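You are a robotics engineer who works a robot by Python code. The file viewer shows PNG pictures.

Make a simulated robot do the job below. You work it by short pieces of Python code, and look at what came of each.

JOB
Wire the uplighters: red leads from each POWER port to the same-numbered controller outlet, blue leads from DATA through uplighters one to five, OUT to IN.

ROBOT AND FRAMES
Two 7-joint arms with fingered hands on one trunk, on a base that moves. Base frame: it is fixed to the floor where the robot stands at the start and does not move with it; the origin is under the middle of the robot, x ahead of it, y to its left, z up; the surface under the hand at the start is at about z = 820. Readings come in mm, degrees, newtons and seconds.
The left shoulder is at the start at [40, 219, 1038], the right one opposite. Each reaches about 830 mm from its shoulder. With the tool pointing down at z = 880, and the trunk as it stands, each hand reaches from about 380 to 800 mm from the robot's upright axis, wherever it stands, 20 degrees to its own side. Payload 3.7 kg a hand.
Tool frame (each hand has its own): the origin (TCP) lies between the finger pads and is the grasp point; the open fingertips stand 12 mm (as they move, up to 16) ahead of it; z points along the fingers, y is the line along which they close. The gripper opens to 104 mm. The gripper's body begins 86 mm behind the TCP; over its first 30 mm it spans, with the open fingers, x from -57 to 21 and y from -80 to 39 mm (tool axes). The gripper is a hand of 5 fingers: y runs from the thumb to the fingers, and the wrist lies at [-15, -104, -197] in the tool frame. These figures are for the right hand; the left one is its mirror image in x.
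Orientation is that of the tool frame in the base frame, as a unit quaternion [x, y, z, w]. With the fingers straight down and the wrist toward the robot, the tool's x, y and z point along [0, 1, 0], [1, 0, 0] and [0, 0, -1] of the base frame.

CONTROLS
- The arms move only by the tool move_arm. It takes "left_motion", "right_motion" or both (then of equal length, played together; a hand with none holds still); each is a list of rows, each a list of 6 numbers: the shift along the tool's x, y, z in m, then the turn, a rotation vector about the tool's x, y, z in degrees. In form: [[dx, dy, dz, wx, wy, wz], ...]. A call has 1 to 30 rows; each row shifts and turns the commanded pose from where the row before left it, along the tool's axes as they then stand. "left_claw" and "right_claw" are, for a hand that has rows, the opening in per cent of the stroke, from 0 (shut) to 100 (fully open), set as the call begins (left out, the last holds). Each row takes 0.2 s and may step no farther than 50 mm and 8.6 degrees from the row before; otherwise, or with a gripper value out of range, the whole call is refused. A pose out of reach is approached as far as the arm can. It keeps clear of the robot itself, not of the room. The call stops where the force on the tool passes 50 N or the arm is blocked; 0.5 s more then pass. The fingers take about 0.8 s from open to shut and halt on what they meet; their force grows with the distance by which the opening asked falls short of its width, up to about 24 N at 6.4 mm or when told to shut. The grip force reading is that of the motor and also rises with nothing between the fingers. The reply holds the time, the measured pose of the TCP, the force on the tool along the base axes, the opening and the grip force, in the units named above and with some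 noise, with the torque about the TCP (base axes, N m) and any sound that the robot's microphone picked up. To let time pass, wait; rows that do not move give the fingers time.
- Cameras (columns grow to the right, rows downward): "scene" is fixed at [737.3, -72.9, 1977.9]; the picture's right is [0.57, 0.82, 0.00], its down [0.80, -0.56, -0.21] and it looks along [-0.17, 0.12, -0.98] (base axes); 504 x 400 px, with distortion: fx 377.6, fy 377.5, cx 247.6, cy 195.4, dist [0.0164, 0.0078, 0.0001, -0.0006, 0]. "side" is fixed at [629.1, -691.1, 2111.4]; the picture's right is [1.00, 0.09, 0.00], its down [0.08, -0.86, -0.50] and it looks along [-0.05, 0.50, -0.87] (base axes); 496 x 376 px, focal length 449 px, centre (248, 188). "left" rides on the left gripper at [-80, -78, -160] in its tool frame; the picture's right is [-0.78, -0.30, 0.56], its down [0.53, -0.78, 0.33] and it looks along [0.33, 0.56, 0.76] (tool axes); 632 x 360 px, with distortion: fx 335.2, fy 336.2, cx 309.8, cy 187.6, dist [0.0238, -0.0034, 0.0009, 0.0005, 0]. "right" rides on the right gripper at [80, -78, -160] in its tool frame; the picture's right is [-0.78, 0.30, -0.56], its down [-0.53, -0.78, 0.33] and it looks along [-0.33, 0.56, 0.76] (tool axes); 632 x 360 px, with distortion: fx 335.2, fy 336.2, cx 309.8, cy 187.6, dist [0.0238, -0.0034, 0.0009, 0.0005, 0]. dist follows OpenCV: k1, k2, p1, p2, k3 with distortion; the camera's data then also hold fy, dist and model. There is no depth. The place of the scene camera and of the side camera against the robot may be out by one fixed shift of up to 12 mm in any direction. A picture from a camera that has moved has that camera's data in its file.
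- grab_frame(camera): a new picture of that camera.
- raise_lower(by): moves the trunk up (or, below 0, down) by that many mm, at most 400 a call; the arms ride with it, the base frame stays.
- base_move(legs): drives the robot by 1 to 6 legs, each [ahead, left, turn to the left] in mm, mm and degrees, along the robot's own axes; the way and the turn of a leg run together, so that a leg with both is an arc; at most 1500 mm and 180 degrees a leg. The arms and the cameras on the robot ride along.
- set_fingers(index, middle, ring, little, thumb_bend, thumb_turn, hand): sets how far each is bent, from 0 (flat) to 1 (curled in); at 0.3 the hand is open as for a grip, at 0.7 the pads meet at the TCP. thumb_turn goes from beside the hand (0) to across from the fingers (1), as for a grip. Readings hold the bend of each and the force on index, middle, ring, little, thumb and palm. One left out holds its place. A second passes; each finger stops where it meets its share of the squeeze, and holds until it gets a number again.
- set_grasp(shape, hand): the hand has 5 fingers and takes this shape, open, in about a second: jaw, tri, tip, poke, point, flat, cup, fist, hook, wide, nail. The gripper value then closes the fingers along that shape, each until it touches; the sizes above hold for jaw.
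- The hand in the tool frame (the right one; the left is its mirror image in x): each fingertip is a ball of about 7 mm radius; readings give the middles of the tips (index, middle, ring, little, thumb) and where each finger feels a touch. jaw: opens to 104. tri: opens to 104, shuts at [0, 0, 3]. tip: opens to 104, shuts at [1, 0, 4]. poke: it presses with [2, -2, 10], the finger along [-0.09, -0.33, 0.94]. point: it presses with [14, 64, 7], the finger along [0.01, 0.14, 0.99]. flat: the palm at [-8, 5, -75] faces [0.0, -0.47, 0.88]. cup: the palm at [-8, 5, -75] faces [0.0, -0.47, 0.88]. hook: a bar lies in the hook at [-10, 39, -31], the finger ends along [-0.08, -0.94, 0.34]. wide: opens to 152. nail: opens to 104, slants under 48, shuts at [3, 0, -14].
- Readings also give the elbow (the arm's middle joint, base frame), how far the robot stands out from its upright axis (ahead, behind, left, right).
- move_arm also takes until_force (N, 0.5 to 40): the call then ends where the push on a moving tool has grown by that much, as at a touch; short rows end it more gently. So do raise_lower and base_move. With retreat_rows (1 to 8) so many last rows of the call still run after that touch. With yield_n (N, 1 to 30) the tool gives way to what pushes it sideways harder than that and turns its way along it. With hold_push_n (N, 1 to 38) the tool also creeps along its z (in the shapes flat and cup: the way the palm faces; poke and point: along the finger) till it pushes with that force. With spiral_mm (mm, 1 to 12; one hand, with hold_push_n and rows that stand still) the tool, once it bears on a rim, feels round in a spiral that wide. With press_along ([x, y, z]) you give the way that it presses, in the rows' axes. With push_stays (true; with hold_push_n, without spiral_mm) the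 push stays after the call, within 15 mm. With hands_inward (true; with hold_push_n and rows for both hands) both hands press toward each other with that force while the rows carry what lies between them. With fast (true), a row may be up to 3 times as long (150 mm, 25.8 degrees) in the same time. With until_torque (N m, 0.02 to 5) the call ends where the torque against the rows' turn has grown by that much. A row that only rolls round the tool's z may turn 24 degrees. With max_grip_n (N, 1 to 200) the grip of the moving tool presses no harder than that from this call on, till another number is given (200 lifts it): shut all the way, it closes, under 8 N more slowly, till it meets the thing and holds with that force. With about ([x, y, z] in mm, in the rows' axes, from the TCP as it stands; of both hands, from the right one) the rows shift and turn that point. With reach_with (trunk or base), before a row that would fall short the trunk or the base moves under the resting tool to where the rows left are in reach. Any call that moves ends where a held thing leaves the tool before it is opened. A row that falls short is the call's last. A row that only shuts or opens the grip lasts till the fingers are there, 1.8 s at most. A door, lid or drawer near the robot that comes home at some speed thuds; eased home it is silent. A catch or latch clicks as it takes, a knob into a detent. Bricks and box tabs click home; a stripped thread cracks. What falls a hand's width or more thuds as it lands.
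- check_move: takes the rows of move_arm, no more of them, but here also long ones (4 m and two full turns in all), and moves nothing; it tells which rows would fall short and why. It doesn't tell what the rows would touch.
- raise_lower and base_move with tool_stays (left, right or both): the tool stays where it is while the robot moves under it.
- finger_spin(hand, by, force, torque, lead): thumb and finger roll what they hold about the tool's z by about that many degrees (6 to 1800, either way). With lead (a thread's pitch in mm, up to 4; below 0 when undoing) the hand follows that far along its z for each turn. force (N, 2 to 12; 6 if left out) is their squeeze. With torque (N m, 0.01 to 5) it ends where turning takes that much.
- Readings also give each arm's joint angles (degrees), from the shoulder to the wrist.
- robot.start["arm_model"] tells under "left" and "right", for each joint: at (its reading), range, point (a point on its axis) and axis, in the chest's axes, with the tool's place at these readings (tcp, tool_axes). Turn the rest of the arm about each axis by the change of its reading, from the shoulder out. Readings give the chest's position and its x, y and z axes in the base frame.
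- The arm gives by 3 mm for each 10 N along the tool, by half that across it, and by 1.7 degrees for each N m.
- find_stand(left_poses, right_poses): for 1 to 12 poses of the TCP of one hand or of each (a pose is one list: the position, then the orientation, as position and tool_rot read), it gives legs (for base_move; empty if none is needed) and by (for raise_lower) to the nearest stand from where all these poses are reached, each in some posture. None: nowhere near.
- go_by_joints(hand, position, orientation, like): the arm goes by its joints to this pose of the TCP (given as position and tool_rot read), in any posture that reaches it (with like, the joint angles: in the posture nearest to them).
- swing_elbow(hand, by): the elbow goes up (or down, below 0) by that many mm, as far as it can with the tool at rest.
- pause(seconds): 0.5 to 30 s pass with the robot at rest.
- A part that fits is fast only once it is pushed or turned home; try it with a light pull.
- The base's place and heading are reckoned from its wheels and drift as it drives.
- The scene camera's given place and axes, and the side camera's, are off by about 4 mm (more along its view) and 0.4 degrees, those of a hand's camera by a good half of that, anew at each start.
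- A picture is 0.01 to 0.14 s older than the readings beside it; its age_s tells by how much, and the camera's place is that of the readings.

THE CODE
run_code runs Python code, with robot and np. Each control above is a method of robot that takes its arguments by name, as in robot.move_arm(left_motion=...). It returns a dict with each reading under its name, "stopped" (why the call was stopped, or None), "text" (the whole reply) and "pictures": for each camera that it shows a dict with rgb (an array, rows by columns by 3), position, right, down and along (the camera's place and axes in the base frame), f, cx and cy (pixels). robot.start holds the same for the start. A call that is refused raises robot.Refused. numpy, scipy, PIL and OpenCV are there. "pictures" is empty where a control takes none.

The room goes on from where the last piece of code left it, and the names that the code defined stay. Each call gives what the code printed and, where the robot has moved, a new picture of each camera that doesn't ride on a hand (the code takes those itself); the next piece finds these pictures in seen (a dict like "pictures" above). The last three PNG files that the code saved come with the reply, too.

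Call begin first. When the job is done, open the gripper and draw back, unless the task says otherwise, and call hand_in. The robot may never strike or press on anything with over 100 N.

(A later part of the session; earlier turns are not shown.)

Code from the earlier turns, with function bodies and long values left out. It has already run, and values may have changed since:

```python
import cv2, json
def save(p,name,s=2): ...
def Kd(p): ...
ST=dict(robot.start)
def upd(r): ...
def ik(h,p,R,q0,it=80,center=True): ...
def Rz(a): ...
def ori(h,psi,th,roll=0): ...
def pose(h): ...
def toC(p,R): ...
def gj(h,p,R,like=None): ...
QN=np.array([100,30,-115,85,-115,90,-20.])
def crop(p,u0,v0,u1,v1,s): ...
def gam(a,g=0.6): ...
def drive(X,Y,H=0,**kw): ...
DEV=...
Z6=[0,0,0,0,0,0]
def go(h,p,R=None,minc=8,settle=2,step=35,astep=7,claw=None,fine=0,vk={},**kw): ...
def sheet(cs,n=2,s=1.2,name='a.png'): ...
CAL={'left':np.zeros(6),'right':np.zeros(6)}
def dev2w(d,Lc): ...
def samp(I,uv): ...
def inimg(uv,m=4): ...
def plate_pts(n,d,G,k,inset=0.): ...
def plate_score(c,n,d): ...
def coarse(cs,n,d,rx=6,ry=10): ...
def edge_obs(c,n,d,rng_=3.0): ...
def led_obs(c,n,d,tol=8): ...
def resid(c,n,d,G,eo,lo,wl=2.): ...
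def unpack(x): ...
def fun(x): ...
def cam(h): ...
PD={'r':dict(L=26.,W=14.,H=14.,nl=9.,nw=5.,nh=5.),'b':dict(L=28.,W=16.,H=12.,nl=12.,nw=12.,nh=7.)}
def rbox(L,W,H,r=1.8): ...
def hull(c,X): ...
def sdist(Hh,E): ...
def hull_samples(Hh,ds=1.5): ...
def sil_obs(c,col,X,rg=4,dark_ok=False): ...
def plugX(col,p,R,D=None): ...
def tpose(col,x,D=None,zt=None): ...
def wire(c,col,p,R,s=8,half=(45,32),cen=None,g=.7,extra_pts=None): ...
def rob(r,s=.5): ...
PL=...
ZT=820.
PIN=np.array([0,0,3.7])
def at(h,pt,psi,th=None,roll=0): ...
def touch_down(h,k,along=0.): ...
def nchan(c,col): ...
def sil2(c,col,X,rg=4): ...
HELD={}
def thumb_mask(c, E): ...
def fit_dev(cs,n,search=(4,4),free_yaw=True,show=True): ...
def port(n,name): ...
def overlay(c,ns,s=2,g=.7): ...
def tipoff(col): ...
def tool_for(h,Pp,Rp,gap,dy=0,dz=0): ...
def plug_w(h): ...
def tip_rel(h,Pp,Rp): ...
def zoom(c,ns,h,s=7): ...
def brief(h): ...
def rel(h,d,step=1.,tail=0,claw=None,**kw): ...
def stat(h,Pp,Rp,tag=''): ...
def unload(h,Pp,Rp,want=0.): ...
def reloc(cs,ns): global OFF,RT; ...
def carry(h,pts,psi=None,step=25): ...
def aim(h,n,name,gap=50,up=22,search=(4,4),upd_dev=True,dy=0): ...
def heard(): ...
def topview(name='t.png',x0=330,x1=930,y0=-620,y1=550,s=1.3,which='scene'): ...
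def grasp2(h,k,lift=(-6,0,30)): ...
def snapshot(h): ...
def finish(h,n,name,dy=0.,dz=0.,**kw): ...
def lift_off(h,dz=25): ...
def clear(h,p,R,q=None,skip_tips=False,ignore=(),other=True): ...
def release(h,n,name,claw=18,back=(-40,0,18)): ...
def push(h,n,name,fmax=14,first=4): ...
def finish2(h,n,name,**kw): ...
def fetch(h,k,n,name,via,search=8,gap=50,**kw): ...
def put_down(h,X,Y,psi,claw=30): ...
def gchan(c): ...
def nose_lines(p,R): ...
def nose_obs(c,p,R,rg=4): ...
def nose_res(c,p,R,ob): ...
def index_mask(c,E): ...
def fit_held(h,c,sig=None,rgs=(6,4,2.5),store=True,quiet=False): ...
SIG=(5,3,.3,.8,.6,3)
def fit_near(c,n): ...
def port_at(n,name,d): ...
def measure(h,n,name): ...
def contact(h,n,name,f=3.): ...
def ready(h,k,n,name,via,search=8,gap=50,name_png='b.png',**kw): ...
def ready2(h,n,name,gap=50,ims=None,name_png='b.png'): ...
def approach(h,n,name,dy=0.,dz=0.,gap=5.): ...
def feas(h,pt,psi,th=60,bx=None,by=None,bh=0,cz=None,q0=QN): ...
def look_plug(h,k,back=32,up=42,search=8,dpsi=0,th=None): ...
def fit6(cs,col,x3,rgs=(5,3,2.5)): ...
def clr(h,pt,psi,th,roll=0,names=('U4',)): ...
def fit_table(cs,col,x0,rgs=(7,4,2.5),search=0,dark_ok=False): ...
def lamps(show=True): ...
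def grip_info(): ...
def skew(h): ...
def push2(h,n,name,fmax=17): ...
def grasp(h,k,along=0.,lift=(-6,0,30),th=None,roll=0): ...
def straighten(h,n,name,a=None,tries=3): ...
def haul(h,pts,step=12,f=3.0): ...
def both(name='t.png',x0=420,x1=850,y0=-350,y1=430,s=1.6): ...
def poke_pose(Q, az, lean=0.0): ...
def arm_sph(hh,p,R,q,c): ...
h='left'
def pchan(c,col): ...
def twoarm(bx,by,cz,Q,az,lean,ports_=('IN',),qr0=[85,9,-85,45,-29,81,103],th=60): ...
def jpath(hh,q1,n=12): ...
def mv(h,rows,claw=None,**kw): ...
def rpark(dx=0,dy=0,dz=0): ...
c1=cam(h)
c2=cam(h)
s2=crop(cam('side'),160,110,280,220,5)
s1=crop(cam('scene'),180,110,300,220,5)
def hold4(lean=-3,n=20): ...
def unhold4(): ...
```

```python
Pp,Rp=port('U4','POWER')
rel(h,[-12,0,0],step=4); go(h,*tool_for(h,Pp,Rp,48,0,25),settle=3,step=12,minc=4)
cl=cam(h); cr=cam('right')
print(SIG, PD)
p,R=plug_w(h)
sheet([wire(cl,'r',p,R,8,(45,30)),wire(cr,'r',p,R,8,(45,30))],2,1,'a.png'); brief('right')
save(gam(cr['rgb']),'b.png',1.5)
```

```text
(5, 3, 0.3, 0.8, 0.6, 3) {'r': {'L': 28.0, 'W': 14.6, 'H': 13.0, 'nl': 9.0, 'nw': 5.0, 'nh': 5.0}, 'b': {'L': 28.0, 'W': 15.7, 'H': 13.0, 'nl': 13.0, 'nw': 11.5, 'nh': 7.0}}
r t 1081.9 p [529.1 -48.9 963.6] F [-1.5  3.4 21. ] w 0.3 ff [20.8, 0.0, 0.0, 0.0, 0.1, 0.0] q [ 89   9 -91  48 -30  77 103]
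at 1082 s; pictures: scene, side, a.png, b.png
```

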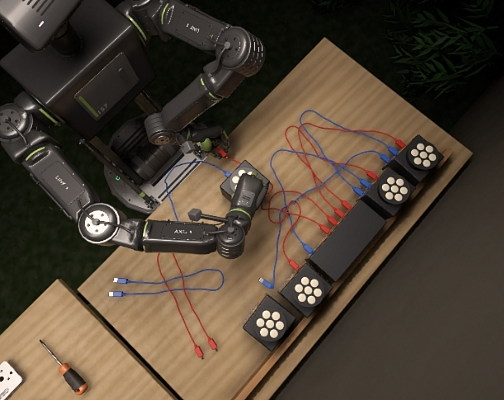

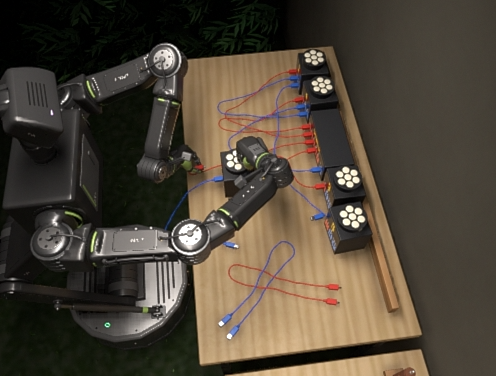

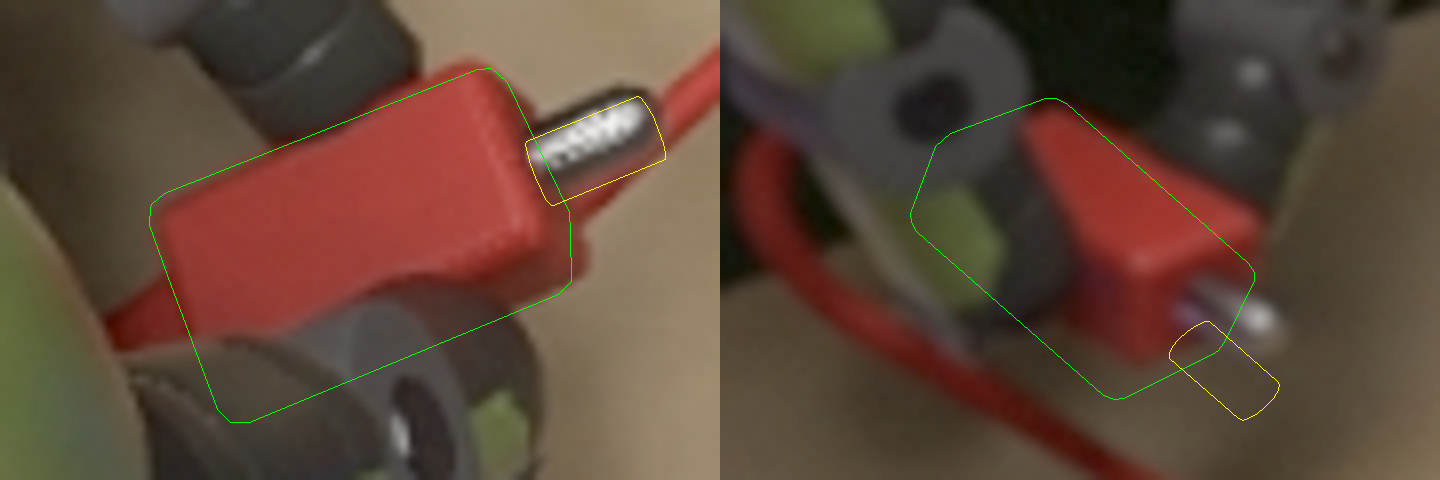

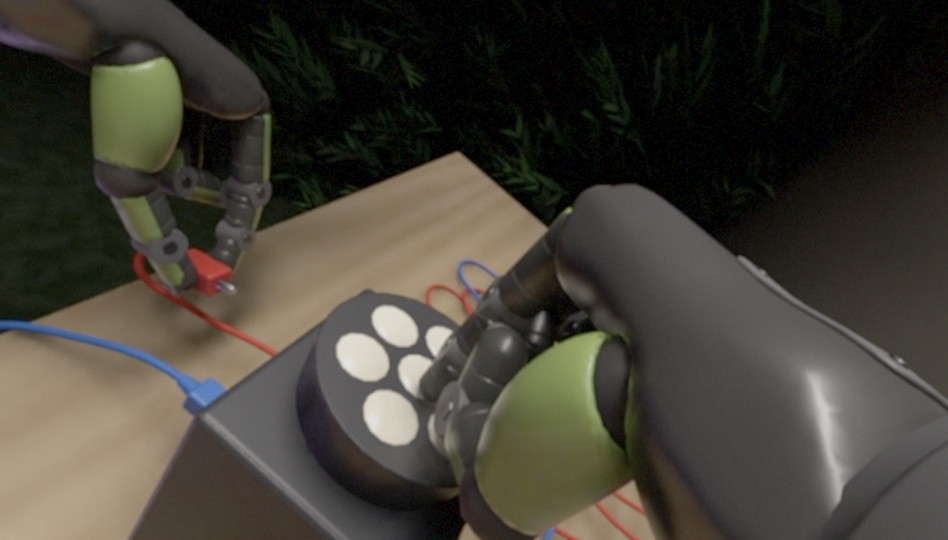

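```python
go(h,*at(h,[412,20,880],0),step=12,settle=0,until_force=3)
go(h,*at(h,[418,50,870],0),step=12,settle=0,until_force=3)
go(h,*at(h,[420,52,848],0),step=10,settle=2,until_force=3,minc=3)
cl=cam(h); cr=cam('right')
sheet([gam(crop(cl,230,150,440,330,3),.8),gam(crop(cr,40,100,250,280,3),.7)],2,1,'a.png')
```

```text
at 1088 s; pictures: scene, side, a.png
```

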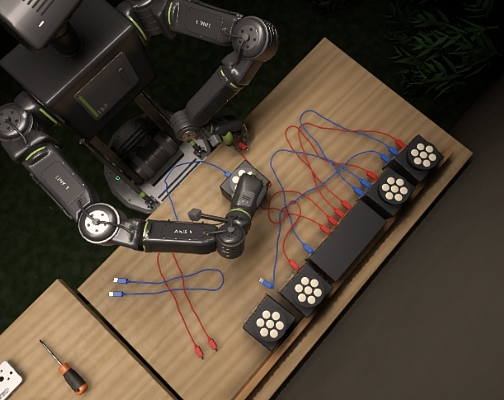

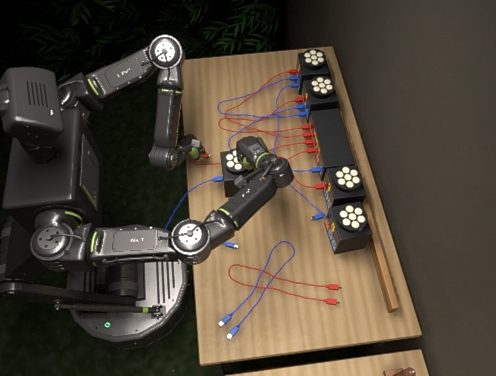

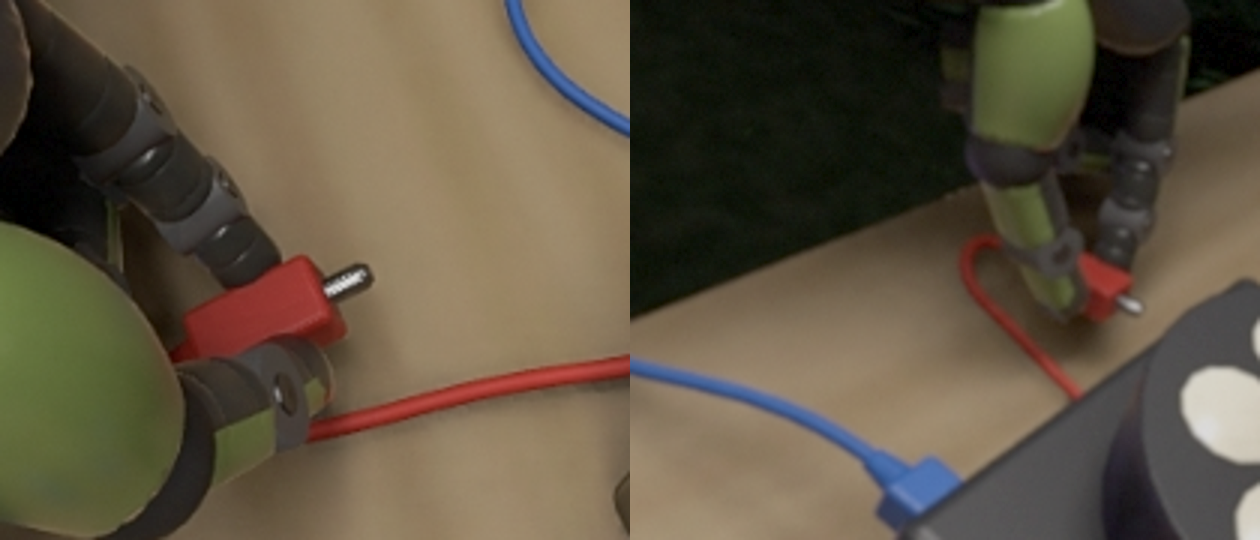

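```python
rel(h,[0,4,-8],step=4)
r=rel(h,[0,0,-14],step=1,until_force=4.5); brief(h); p,R=pose(h); print(p+R@PIN,ST.get(h+'_touch'))
mv(h,[Z6]*2); cl0=cam(h)
rel(h,[0,0,22],step=6,tail=3)
cl=cam(h); cr=cam('right'); HELD[h]['x']=np.zeros(6); w=fit_held(h,cl)
p,R=plug_w(h)
sheet([w[:480,:720],gam(wire(cr,'r',p,R,8,(45,30)),.8)],2,1,'a.png')
```

```text
>> stopped in row 14 (force) 
l t 1091.9 p [419.2  56.4 832.9] F [ 0.5 -0.4  2.3] w 9.1 ff [23.1, 0.0, 0.0, 0.0, 23.7, 0.1] q [ 105   17 -131  126 -112   97   31]
[421.   56.4 829.7] [[-0.7, 6.6, 2.8], None, None, None, [-2.8, -7.9, 3.1]]
held fit [ 1.5 -1.6 -0.  -0.  -0.2  5.9] n 73 0 cost 0.084
at 1094 s; pictures: scene, side, a.png
```

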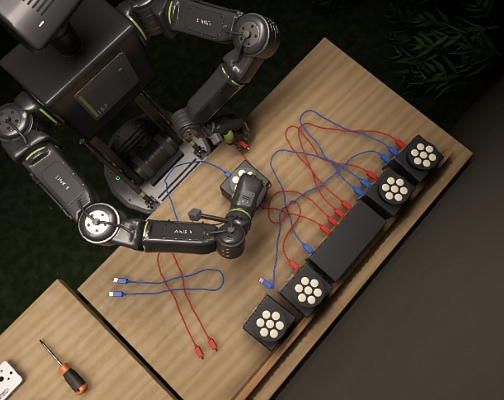

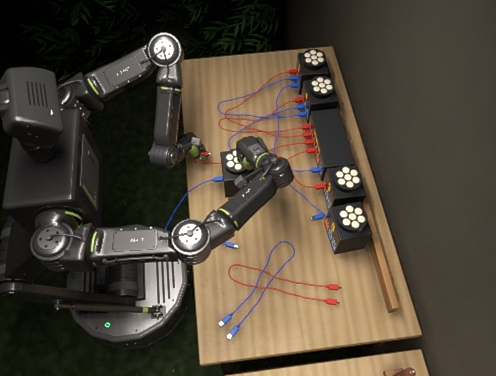

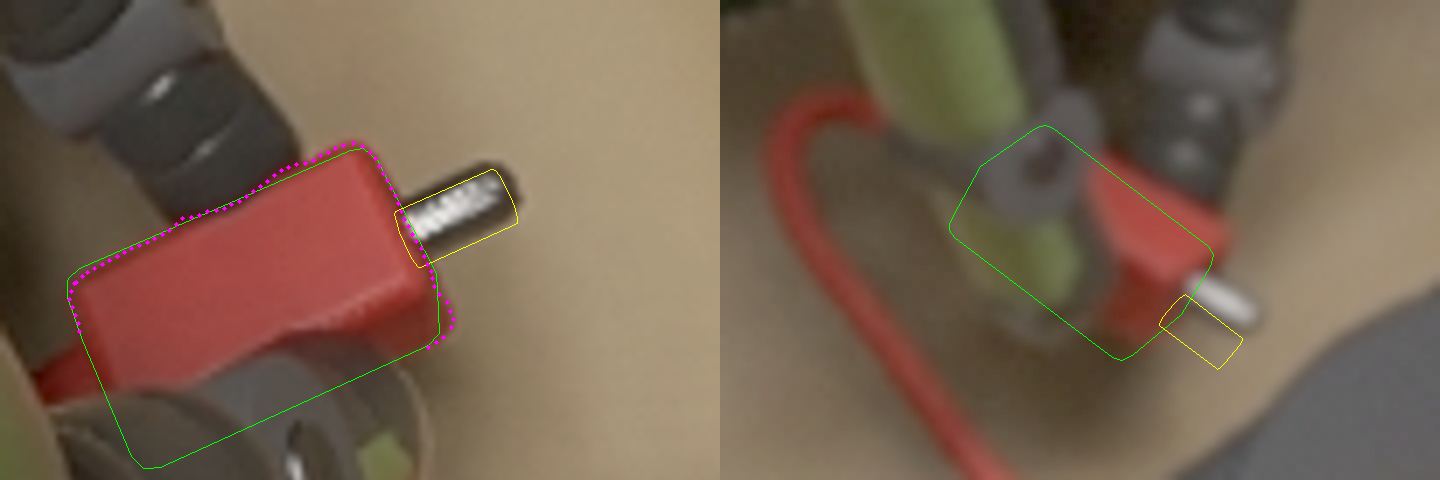

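```python
rel(h,[0,0,-14],step=5)
r=rel(h,[0,0,-12],step=1,until_force=2.5); brief(h); p,R=pose(h); print(p+R@PIN,ST.get(h+'_touch'))
mv(h,[Z6]*5,19); brief(h)
cl=cam(h); cr=cam('right'); p,R=plug_w(h)
sheet([wire(cl,'r',p,R,8,(45,30)),gam(wire(cr,'r',p,R,8,(45,30)),.8)],2,1,'a.png')
```

```text
>> stopped in row 10 (force) 
l t 1097.4 p [418.6  56.4 833. ] F [0.2 0.6 2.2] w 11.0 ff [14.9, 0.0, 0.1, 0.1, 14.4, 0.0] q [ 105   17 -131  127 -112   98   31]
[420.4  56.4 829.8] [[-0.7, 7.0, 2.6], None, None, None, [0.2, -8.1, 2.8]]
l t 1099.5 p [418.4  56.3 833.1] F [-0.1 -0.7  0.8] w 20.3 ff [0.0, 0.0, 0.0, 0.0, 1.3, 0.0] q [ 105   17 -131  127 -112   97   31]
at 1099 s; pictures: scene, side, a.png
```

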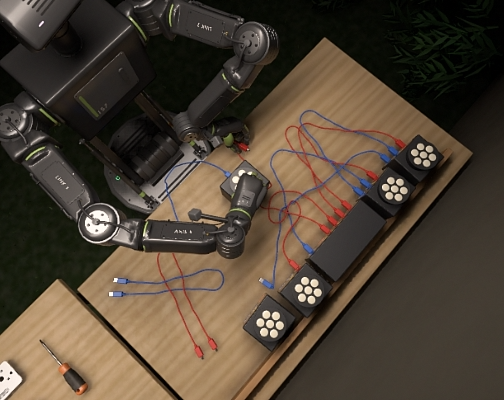

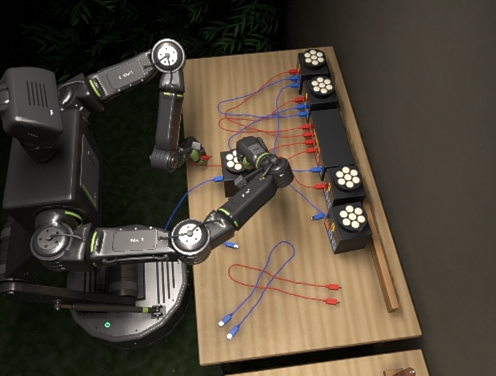

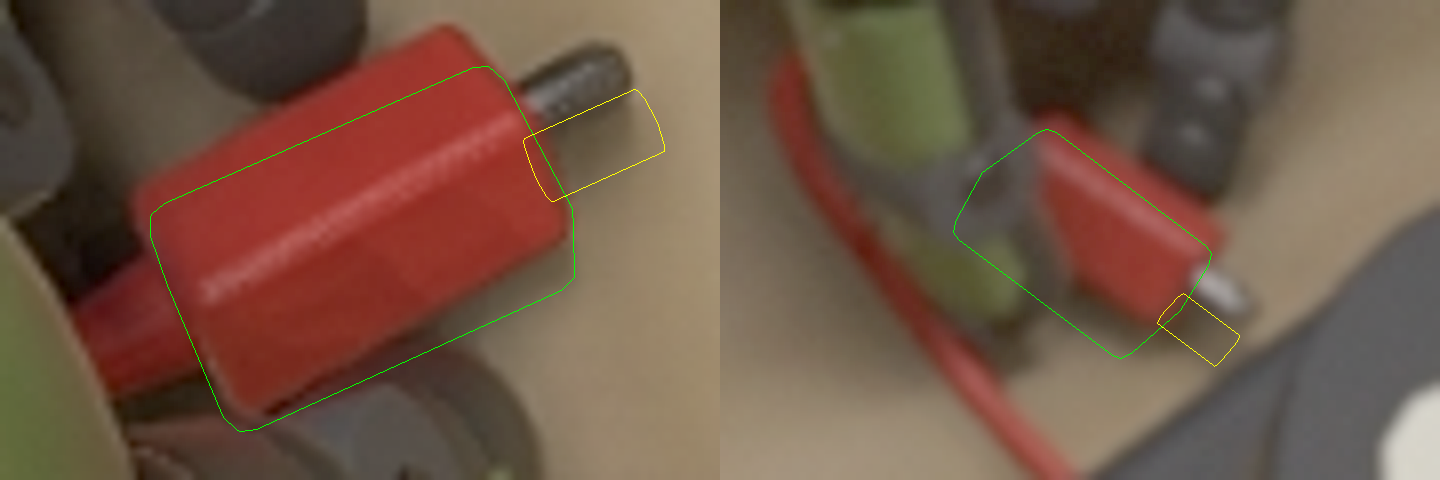

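```python
rel(h,[0.5,1.5,0.3],tail=1)
p,R=pose(h); PL['RD2'][1:]=[(p+R@PIN)[0],(p+R@PIN)[1],0.]
mv(h,[Z6]*5,0); brief(h); print(ST[h+'_fingertips'])
cl,w=grasp2(h,'RD2',lift=(0,0,18)); cr=cam('right'); p,R=plug_w(h)
sheet([w[:480,:720],gam(wire(cr,'r',p,R,8,(45,30)),.8)],2,1,'a.png')
```

```text
l t 1101.6 p [419.4  58.6 833.3] F [ 0.4  0.  -0.2] w 11.1 ff [21.5, 0.1, 0.0, 0.1, 21.5, 0.1] q [ 105   17 -131  127 -112   97   31]
[[-0.5, 11.1, 2.8], [8.7, -2.8, -54.4], [25.4, -6.3, -63.4], [36.1, -8.1, -68.5], [2.2, -13.0, 2.2]]
l t 1102.8 p [418.7  59.1 851.2] F [ 0.1  0.3 -0.5] w 10.8 ff [21.5, 0.0, 0.0, 0.0, 21.5, 0.0] q [ 107   18 -129  128 -110   98   30]
[[-0.5, 6.4, 2.3], None, None, None, [0.5, -8.3, 2.5]]
held fit [-1.6  0.4  0.  -0.1 -0.  -0.3] n 73 0 cost 0.03
at 1103 s; pictures: scene, side, a.png
```

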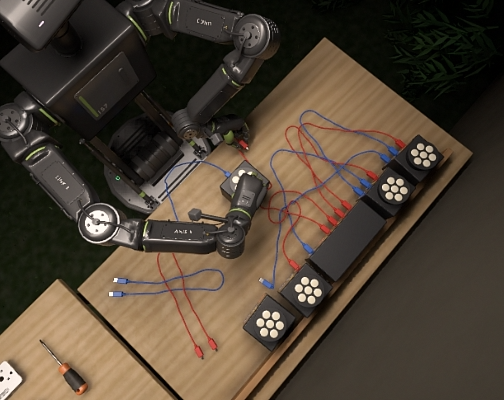

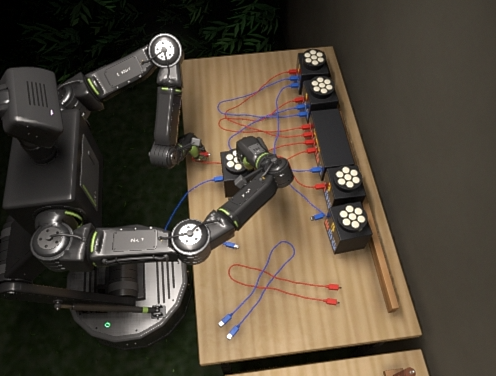

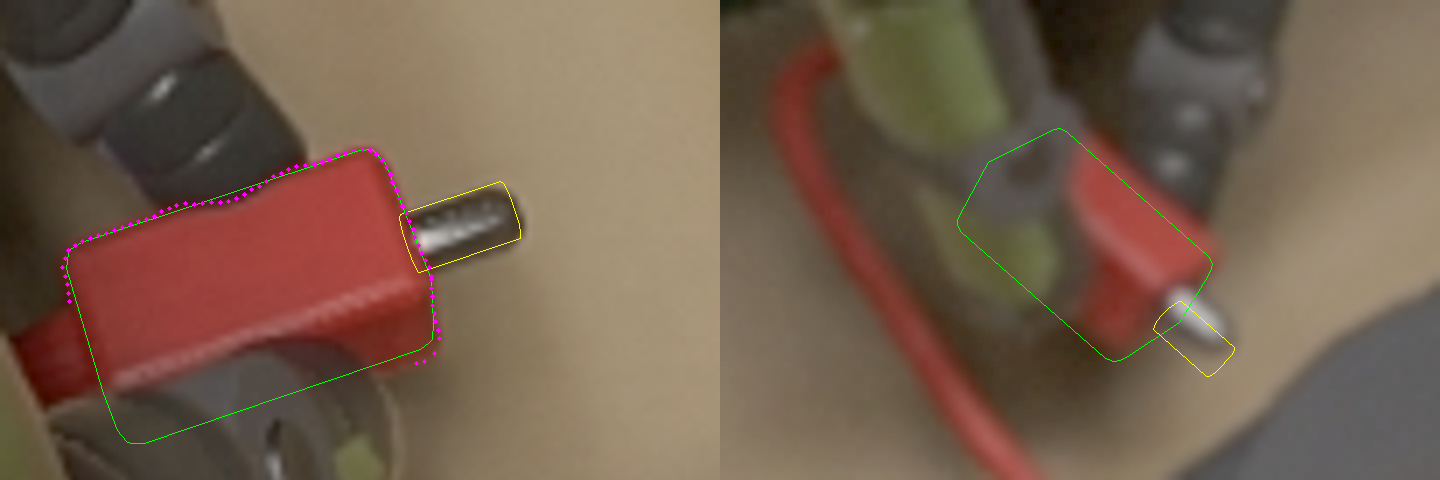

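```python
haul(h,[(420,50,868,0),(420,10,872,0),(420,-12,870,0)],step=12)
cl,w=aim(h,'U4','POWER',gap=32,up=14); cr=cam('right'); p,R=plug_w(h)
ims=[w,cv2.resize(gam(wire(cr,'r',p,R,8,(45,30)),.8),(728,504))]
ims.append(approach(h,'U4','POWER')); sheet(ims,2,.7,'b.png'); brief(h)
```

```text
l t 1108.1 p [418.  -12.8 876.1] F [ 0.1 -0.4 -1.2] w 10.8 ff [22.1, 0.1, 0.1, 0.0, 22.0, 0.0] q [ 107    8 -120  121 -100  102   30]
held fit [-1.2  0.1  0.  -0.1 -0.   1. ] n 72 0 cost 0.022
U4 fit [470.9 -47.8  -0.1] shift [-0.7 -1.5  0.1] dz -0.42 edges 30 leds 2 cost 0.19
  seen: tip [-14.    0.8   1.1] ang [-0.1  0.2 -0.1] dev shift [-0.1 -0.2] 24
  seen: tip [-4.9 -0.9  0.7] ang [-0.2 -0.  -0.4] dev shift [-0.5  1.1] 22
  seen: tip [-5.9  0.7  1.1] ang [-0.2  0.1  0.4] dev shift [2.3 1.5] 22
l t 1113.3 p [441.1 -14.2 860.1] F [0.  0.2 0.2] w 10.6 ff [21.2, 0.1, 0.0, 0.1, 21.3, 0.1] q [ 106    8 -123  117 -104  100   26]
at 1113 s; pictures: scene, side, b.png
```

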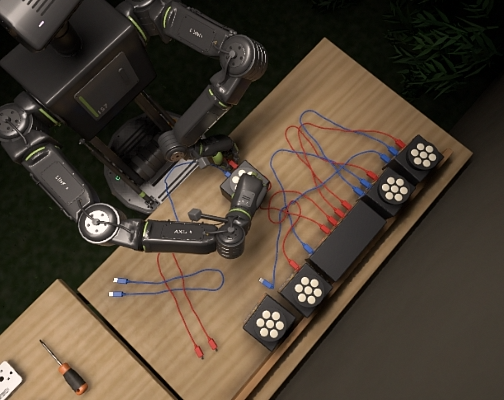

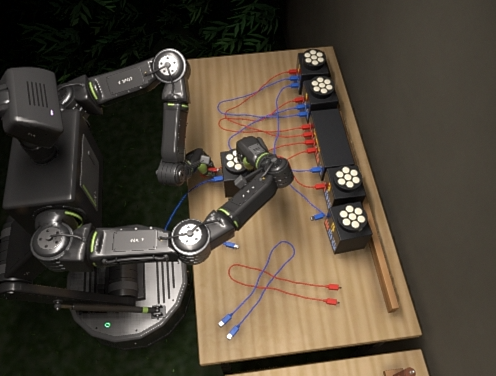

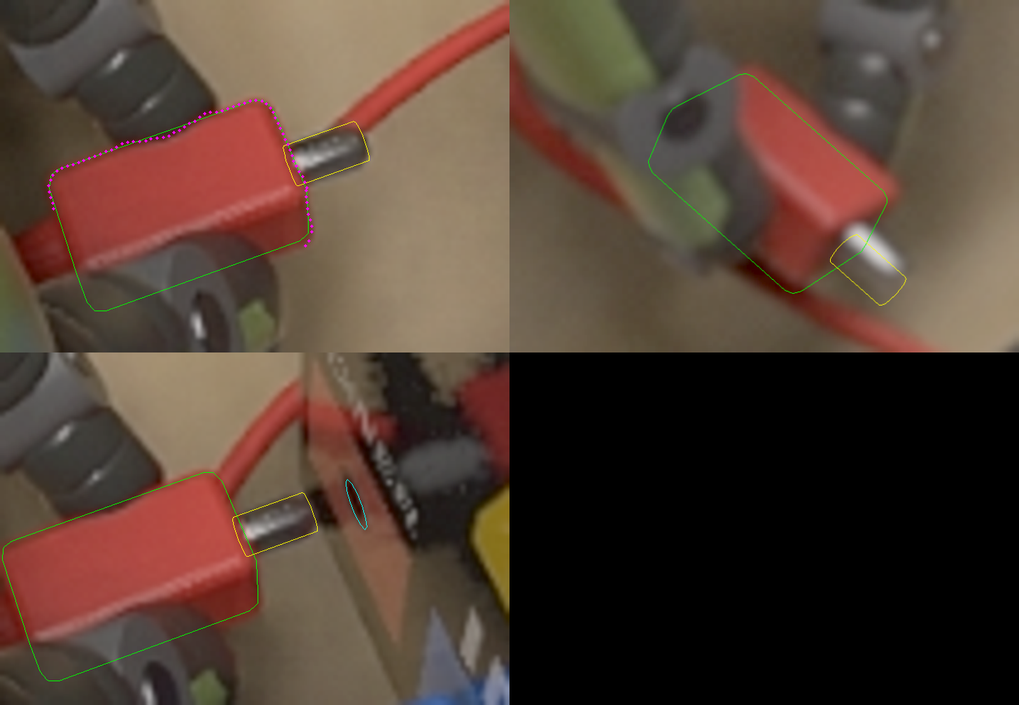

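```python
t,a,w3=contact(h,'U4','POWER',2.6); save(w3,'b.png',1); brief('right')
```

```text
>> stopped in row 12 (force) 
first tip [ 4.3  2.5 -0.2] F [ 0.6 -0.2 -0.8] ff [21.8, 0.0, 0.1, 0.0, 20.6, 0.0] w 10.5
  seen: tip [ 2.   1.4 -0.2] ang [-0.1  0.1  0.1] dev shift [0.3 1.4] 16
r t 1116.1 p [529.2 -48.8 963.6] F [-2.1  4.  21.2] w 0.3 ff [21.1, 0.0, 0.0, 0.1, 0.1, 0.0] q [ 89   9 -91  48 -30  77 103]
at 1116 s; pictures: scene, side, b.png
```

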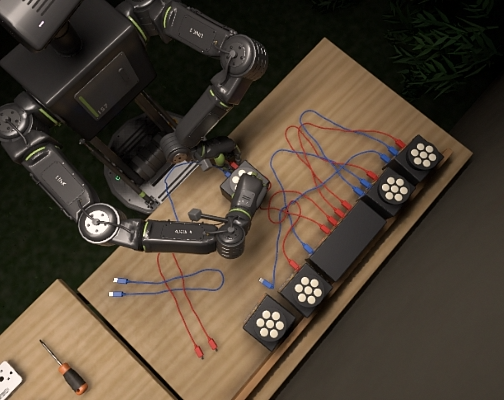

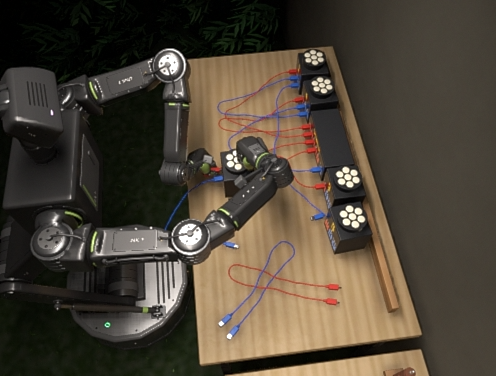

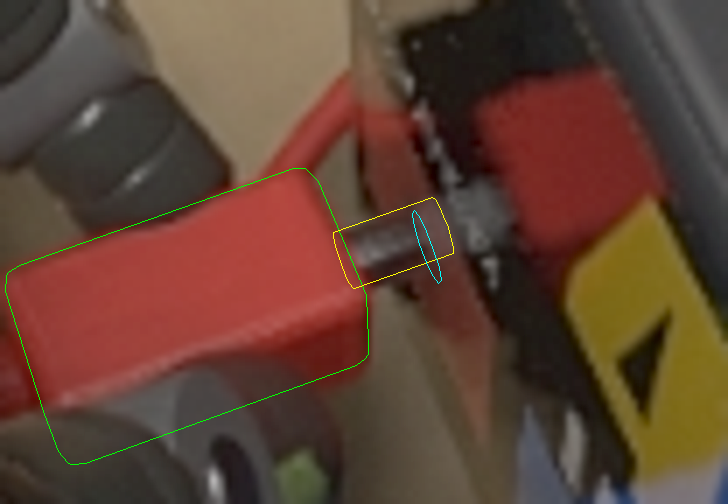

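```python
res=finish2(h,'U4','POWER'); brief('right'); print(DEV['U4'])
```

```text
>>  ['heard: snap']
2.8/0.3:[-5.3  1.5 -0.1]k-1.1 4.8/-0.6:[-7.3  2.  -1.3]k-1.1 5.6/0.5:[-8.8  1.8  0.1]k-1.1 7.0/-0.2:[-9.   2.8 -0.8]k-1.5 8.2/-0.3:[-11.2   3.    1.1]k-2.0 9.9/0.3:[-7.7  2.5  0.2]k-1.5S 10.8/-1.1:[-9.6  3.5 -0.9]k-1.1
RESULT snap
l t 1128.3 p [457.1 -15.5 859.2] F [0.8 1.4 0.7] w 20.0 ff [0.1, 0.0, 0.0, 0.1, 1.2, 0.0] q [ 105    8 -123  114 -105   99   23]
U4 fit [471.1 -46.   -0.1] shift [ 0.3  1.8 -0. ] dz 0.34 edges 17 leds 3 cost 0.19
r t 1131.0 p [529.2 -48.9 963.6] F [-1.4  4.  20.4] w 0.3 ff [20.8, 0.0, 0.0, 0.0, 0.0, 0.0] q [ 89   9 -91  48 -30  77 103]
[np.float64(471.1290541502191), np.float64(-46.00782637305653), np.float64(-0.10333506270706713)]
at 1131 s; pictures: scene, side, a.png
```

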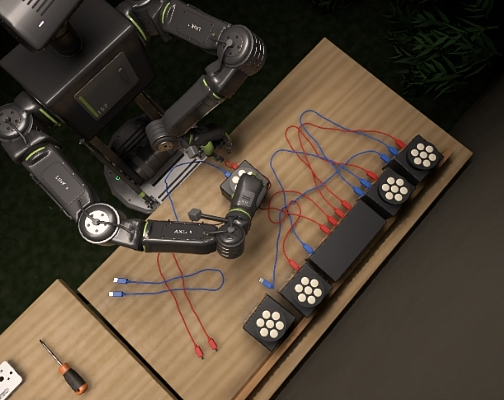

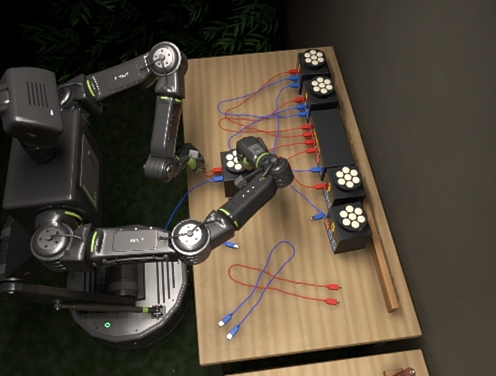

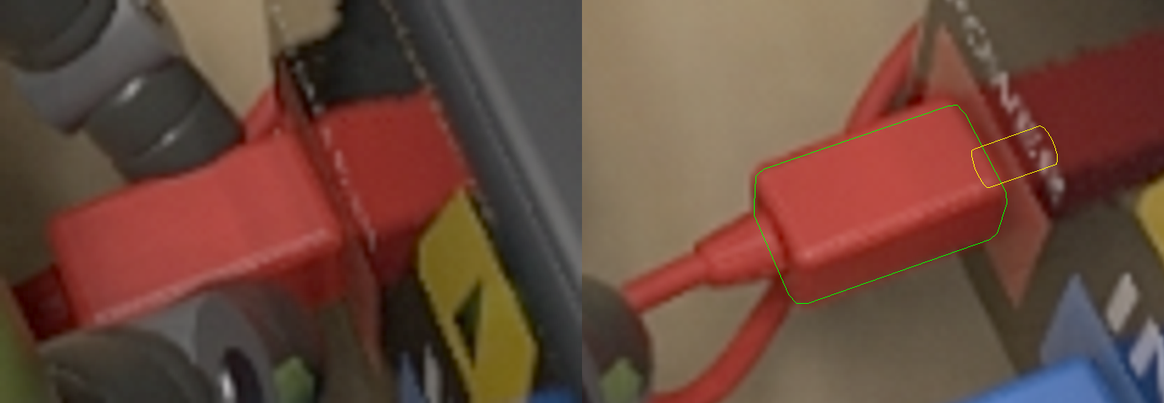

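```python
unhold4()
go(h,[420,-10,950],ori(h,-5,60),settle=0)
go(h,[470,60,1040],ori(h,-15,55),settle=1)
print(lamps(False))
both('t.png',330,850,-600,200,1.5)
```

```text
rpark [ 432. -438. 1095.] 3.449061096984636e-13 2.99162367964378 (94.4, 'other', 2)
  >> None []
{('scene', 'U3'): array([ 794.7, -154.4,    0. ]), ('scene', 'U5'): array([ 776.9, -288. ,    4. ]), ('scene', 'U4'): array([473.3, -50.1,   0.2]), ('side', 'U1'): array([795.2, 215.1,   2. ]), ('side', 'U3'): array([ 795.1, -154.3,   -0.3]), ('side', 'U5'): array([ 776.7, -289.6,    4.6]), ('side', 'U4'): array([471.8, -49.3,   0. ])}
at 1142 s; pictures: scene, side, t.png
```

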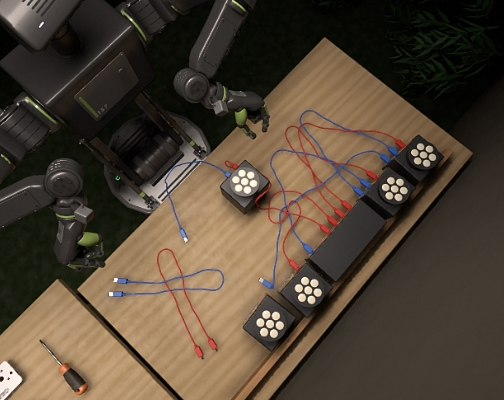

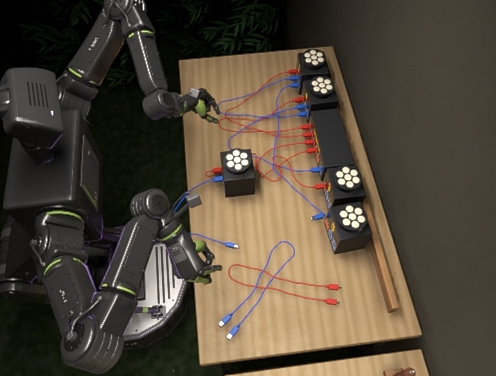

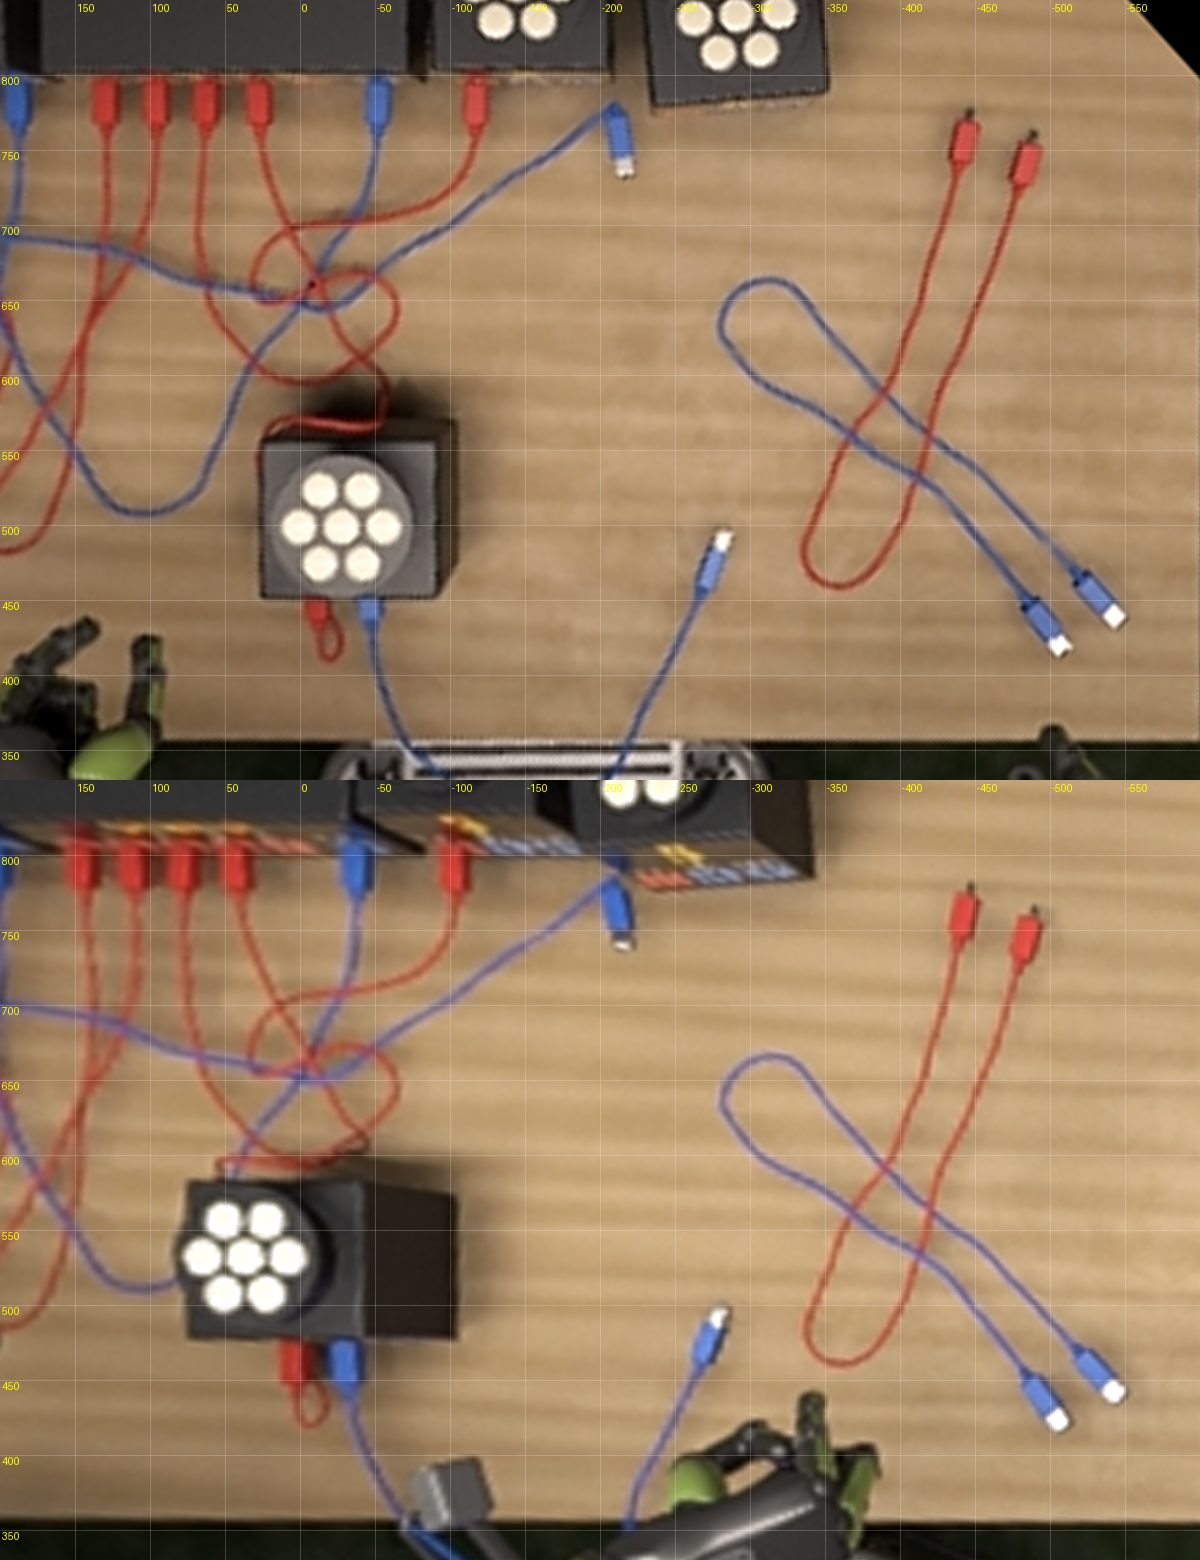

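```python
QR=np.array([100,30,-115,85,-115,90,-20.])
for b in [(23,-120),(78,-120),(78,-50),(78,20),(78,-180)]:
    print(b,[feas('right',pt,psi,th,*b,cz=1120,q0=QR)[0] for pt,psi,th in [([726,-215,862],13,60),([758,-213,828],13,60),([735,-220,850],30,60),([715,-240,850],70,60),([700,-255,828],100,60),([700,-255,828],115,70)]])
for th in (50,60): print([clr('right',[X,-213,828],13,th,0,('U5','U3')) for X in (755,758,761,764)])
print([clr('right',[X,Y,828],psi,60,0,('U5','U3','U4')) for X,Y,psi in [(700,-255,100),(700,-255,115),(715,-240,70)]])
print('left',[(b,[feas('left',[700,-255,828],psi,th,*b,cz=1130)[0] for psi,th in[(-80,60),(-65,60),(-80,66)]],feas('left',[775,-153,853],0,60,*b,cz=1130)[0]) for b in [(78,-180),(78,-235),(78,-290)]])
print([clr('left',[700,-255,828],psi,60,0,('U5','U3','U4')) for psi in (-80,-65)])
```

```text
(23, -120) [24, 11, 33, 40, 2, None]
(78, -120) [31, 26, 31, 29, None, None]
(78, -50) [33, 34, 28, 35, None, None]
(78, 20) [33, 32, 25, 46, None, None]
(78, -180) [21, 15, 29, 27, None, 6]
[5, 2, 0, -3]
[5, 2, 0, -3]
[26, 9, 22]
left [((78, -180), [28, 25, 31], None), ((78, -235), [27, 22, 31], 11), ((78, -290), [28, 19, 31], 23)]
[32, 37]
at 1142 s; pictures: none, as the robot has not moved
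```

```python
def sweep(hh,b,pts,q0,cz=1120,th=60):
    q=np.array(q0,float); out=[]
    for pt,psi in pts:
        m,q=feas(hh,pt,psi,th,*b,cz=cz,q0=q); q=q.astype(float); out.append(m)
    return out,q
pts=[([758,-213,828],13),([735,-220,850],30),([715,-235,850],50),([705,-245,850],70),([700,-250,828],80),([700,-250,828],90),([700,-250,828],100),([700,-250,828],110)]
for b in [(78,-120),(78,-50),(78,20)]:
    for th in (60,): print(b,th,sweep('right',b,pts,QR,th=th))
pts=[([700,-250,828],a) for a in(-60,-70,-80,-90,-100,-110,-120)]
for b in [(78,-235),(78,-290)]:
    for th in (60,66): print(b,th,sweep('left',b,pts,QN,th=th))
print(CAL)
```

```text
(78, -120) 60 ([26, 31, 23, 28, 37, 48, 19, None], array([  63.,   33.,  -63.,   64.,  -88.,   50., -172.]))
(78, -50) 60 ([34, 28, 22, 34, 48, 30, 5, None], array([  59.,   36.,  -51.,   59.,  -88.,   59., -172.]))
(78, 20) 60 ([32, 25, 24, 45, 39, 11, None, None], array([  58.,   36.,  -41.,   48.,  -88.,   66., -172.]))
(78, -235) 60 ([23, 23, 28, 40, 45, 17, None], array([  68.,   14.,  -68.,   51.,  -88.,   51., -172.]))
(78, -235) 66 ([29, 29, 32, 40, 43, 24, 0], array([  72.,   16.,  -77.,   55.,  -89.,   47., -172.]))
(78, -290) 60 ([20, 22, 30, 44, 37, 10, None], array([  65.,   20.,  -62.,   53.,  -88.,   55., -172.]))
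(78, -290) 66 ([27, 27, 32, 42, 43, 17, None], array([  70.,   22.,  -72.,   58.,  -89.,   50., -172.]))
{'left': array([ 1.6, -2.3,  1.8, -0.2, -0. ,  0. ]), 'right': array([ 2.7, -0.2,  3.2,  0.2,  0.2, -0. ])}
at 1142 s; pictures: none, as the robot has not moved
```

```python
go(h,[430,150,1060],ori(h,-15,55),settle=0)
drive(78,-125)
upd(robot.set_grasp(shape='tip',hand='right')); mv('right',[Z6]*3,27)
g='right'
go(g,[560,-330,1020],ori(g,10,55),settle=0)
go(g,[705,-215,925],ori(g,10,52),settle=3); c=cam(g); reloc([c],['U3','U5']); brief(g)
PL['BD2'][1:]=[763,-212,-167]
c,w=look_plug(g,'BD2',dpsi=180,back=38,search=6)
save(overlay(c,['U3','U5']),'a.png',1); save(w,'b.png',1)
```

```text
drive [  81.1 -128.2    0.4] None []
reloc [-3.1  1.1 -0.2] [('U3', 45, 2), ('U5', 53, 7)] 0.41
r t 1152.2 p [ 711.1 -216.5  924.2] F [-0.1  0.2 -0.7] w 25.1 ff [0.0, 0.1, 0.0, 0.1, 0.0, 0.0] q [ 104   10 -118   83 -120   89  -10]
BD2 fit [ 763.8 -211.4 -170.1] n 55 cost 0.42 shift [ 0.8  0.6 -3.1]
at 1153 s; pictures: scene, side, a.png, b.png
```

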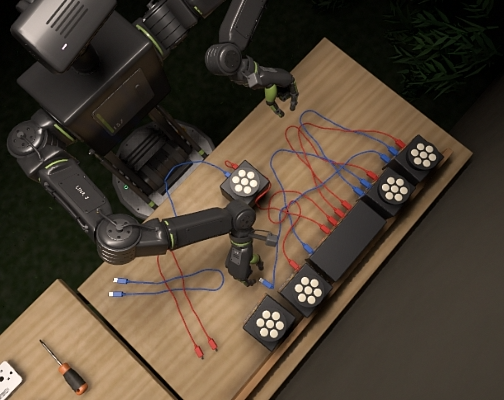

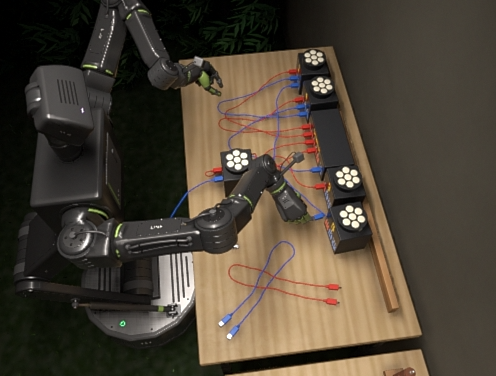

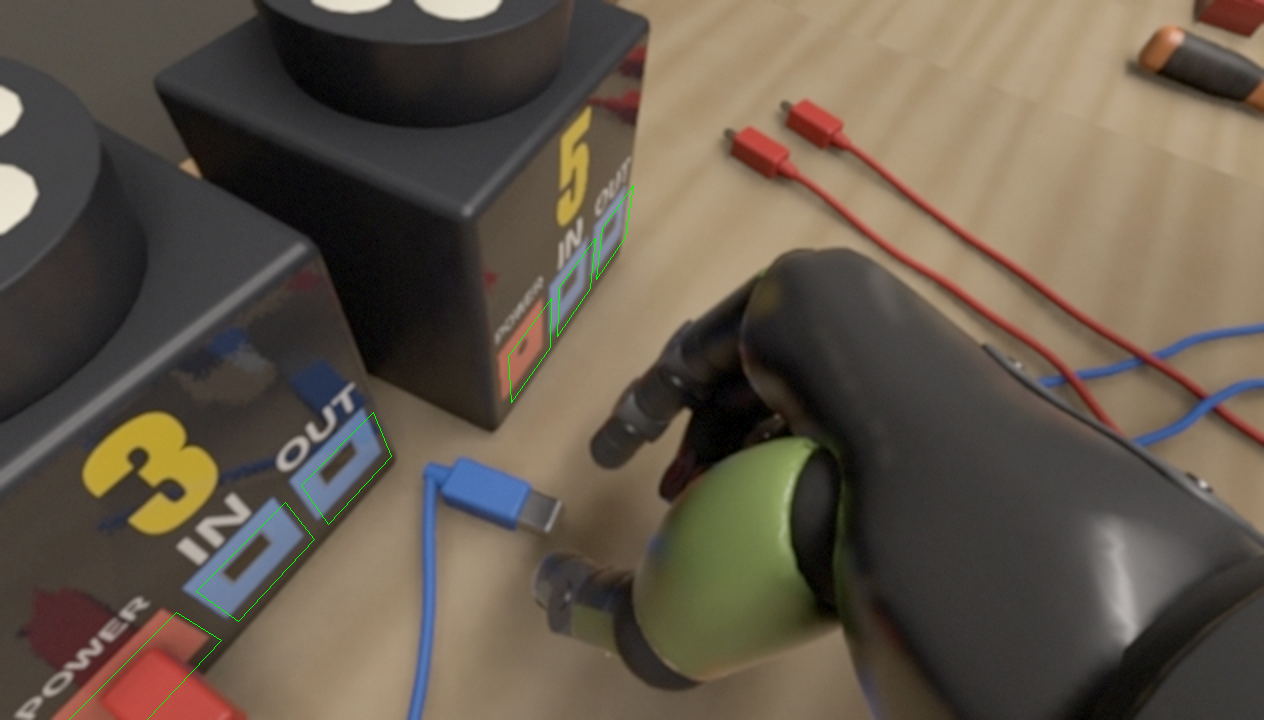

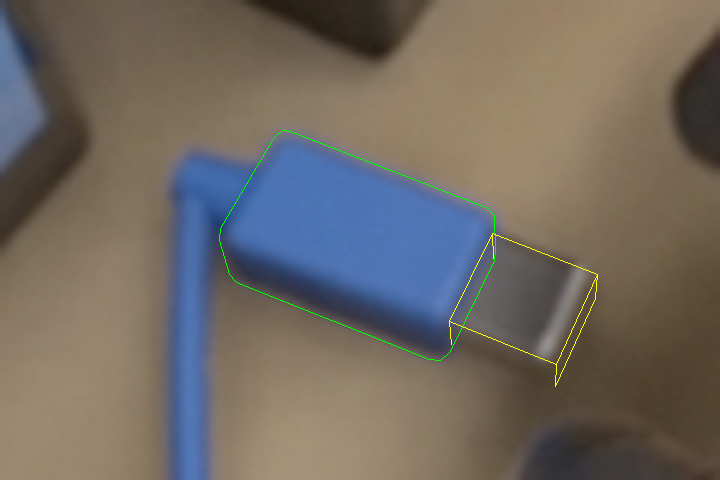

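```python
def rgrasp(h,k,along=0.,lift=(0,0,20),claw=25,th=60,flip=180,minc=-1):
    col,X,Y,a=PL[k]; P0=np.array([X,Y,ZT])+along*(Rz(a)@[1,0,0]); b=a+flip; P1=P0+1.0*ori(h,b,th)[:,1]
    go(h,*at(h,P1+[0,0,32],b,th),settle=0,minc=minc,claw=claw)
    go(h,*at(h,P1+[0,0,15],b,th),minc=minc,step=9,fine=1,until_force=3)
    r=rel(h,[0,0,-10],until_force=2.5); p,R=pose(h); d=p+R@PIN-P0; print('touch: pinch',d,ST.get(h+'_touch'))
    if not r['stopped'] or not 6<d[2]<12: raise RuntimeError('odd touch')
    rel(h,[0,0,-.4]); mv(h,[Z6]*4,0); pg,Rg=pose(h); ft=np.array(ST[h+'_fingertips']); print('gap',ft[0,1]-ft[4,1])
    pp,Rp=tpose(col,PL[k][1:]); hp=Rg.T@(pp-pg); hp[1]=(ft[0,1]+ft[4,1])/2+1
    HELD[h]=dict(col=col,p0=hp,R0=Rg.T@Rp,k=k,p=hp,R=Rg.T@Rp)
    if not 19<ft[0,1]-ft[4,1]<30: raise RuntimeError('odd width')
    rel(h,np.array(lift,float),step=7,tail=1); brief(h)
rgrasp(g,'BD2',along=4.5,lift=(-10,0,16))
haul(g,[(735,-222,848,-155),(715,-238,848,-125),(700,-252,846,-95),(698,-256,846,-82)],step=12)
save(cam(g),'a.png',1.6)
```

```text
>> stopped in row 7 (force) 
touch: pinch [ 1.9 -0.2  9.8] [None, None, None, None, [-4.9, -22.6, 12.5]]
gap 24.3
r t 1161.7 p [ 749.4 -211.2  849.8] F [-1.   0.2  0.1] w 10.5 ff [10.4, 0.0, 0.0, 0.0, 10.4, 0.1] q [  94    2 -119   60 -118   82  -23]
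r t 1169.2 p [ 699.4 -260.5  848.5] F [0.7 1.2 0.1] w 10.5 ff [10.4, 0.0, 0.0, 0.0, 10.2, 0.0] q [  93   41 -114   80  -76   22 -145]
at 1169 s; pictures: scene, side, a.png
```

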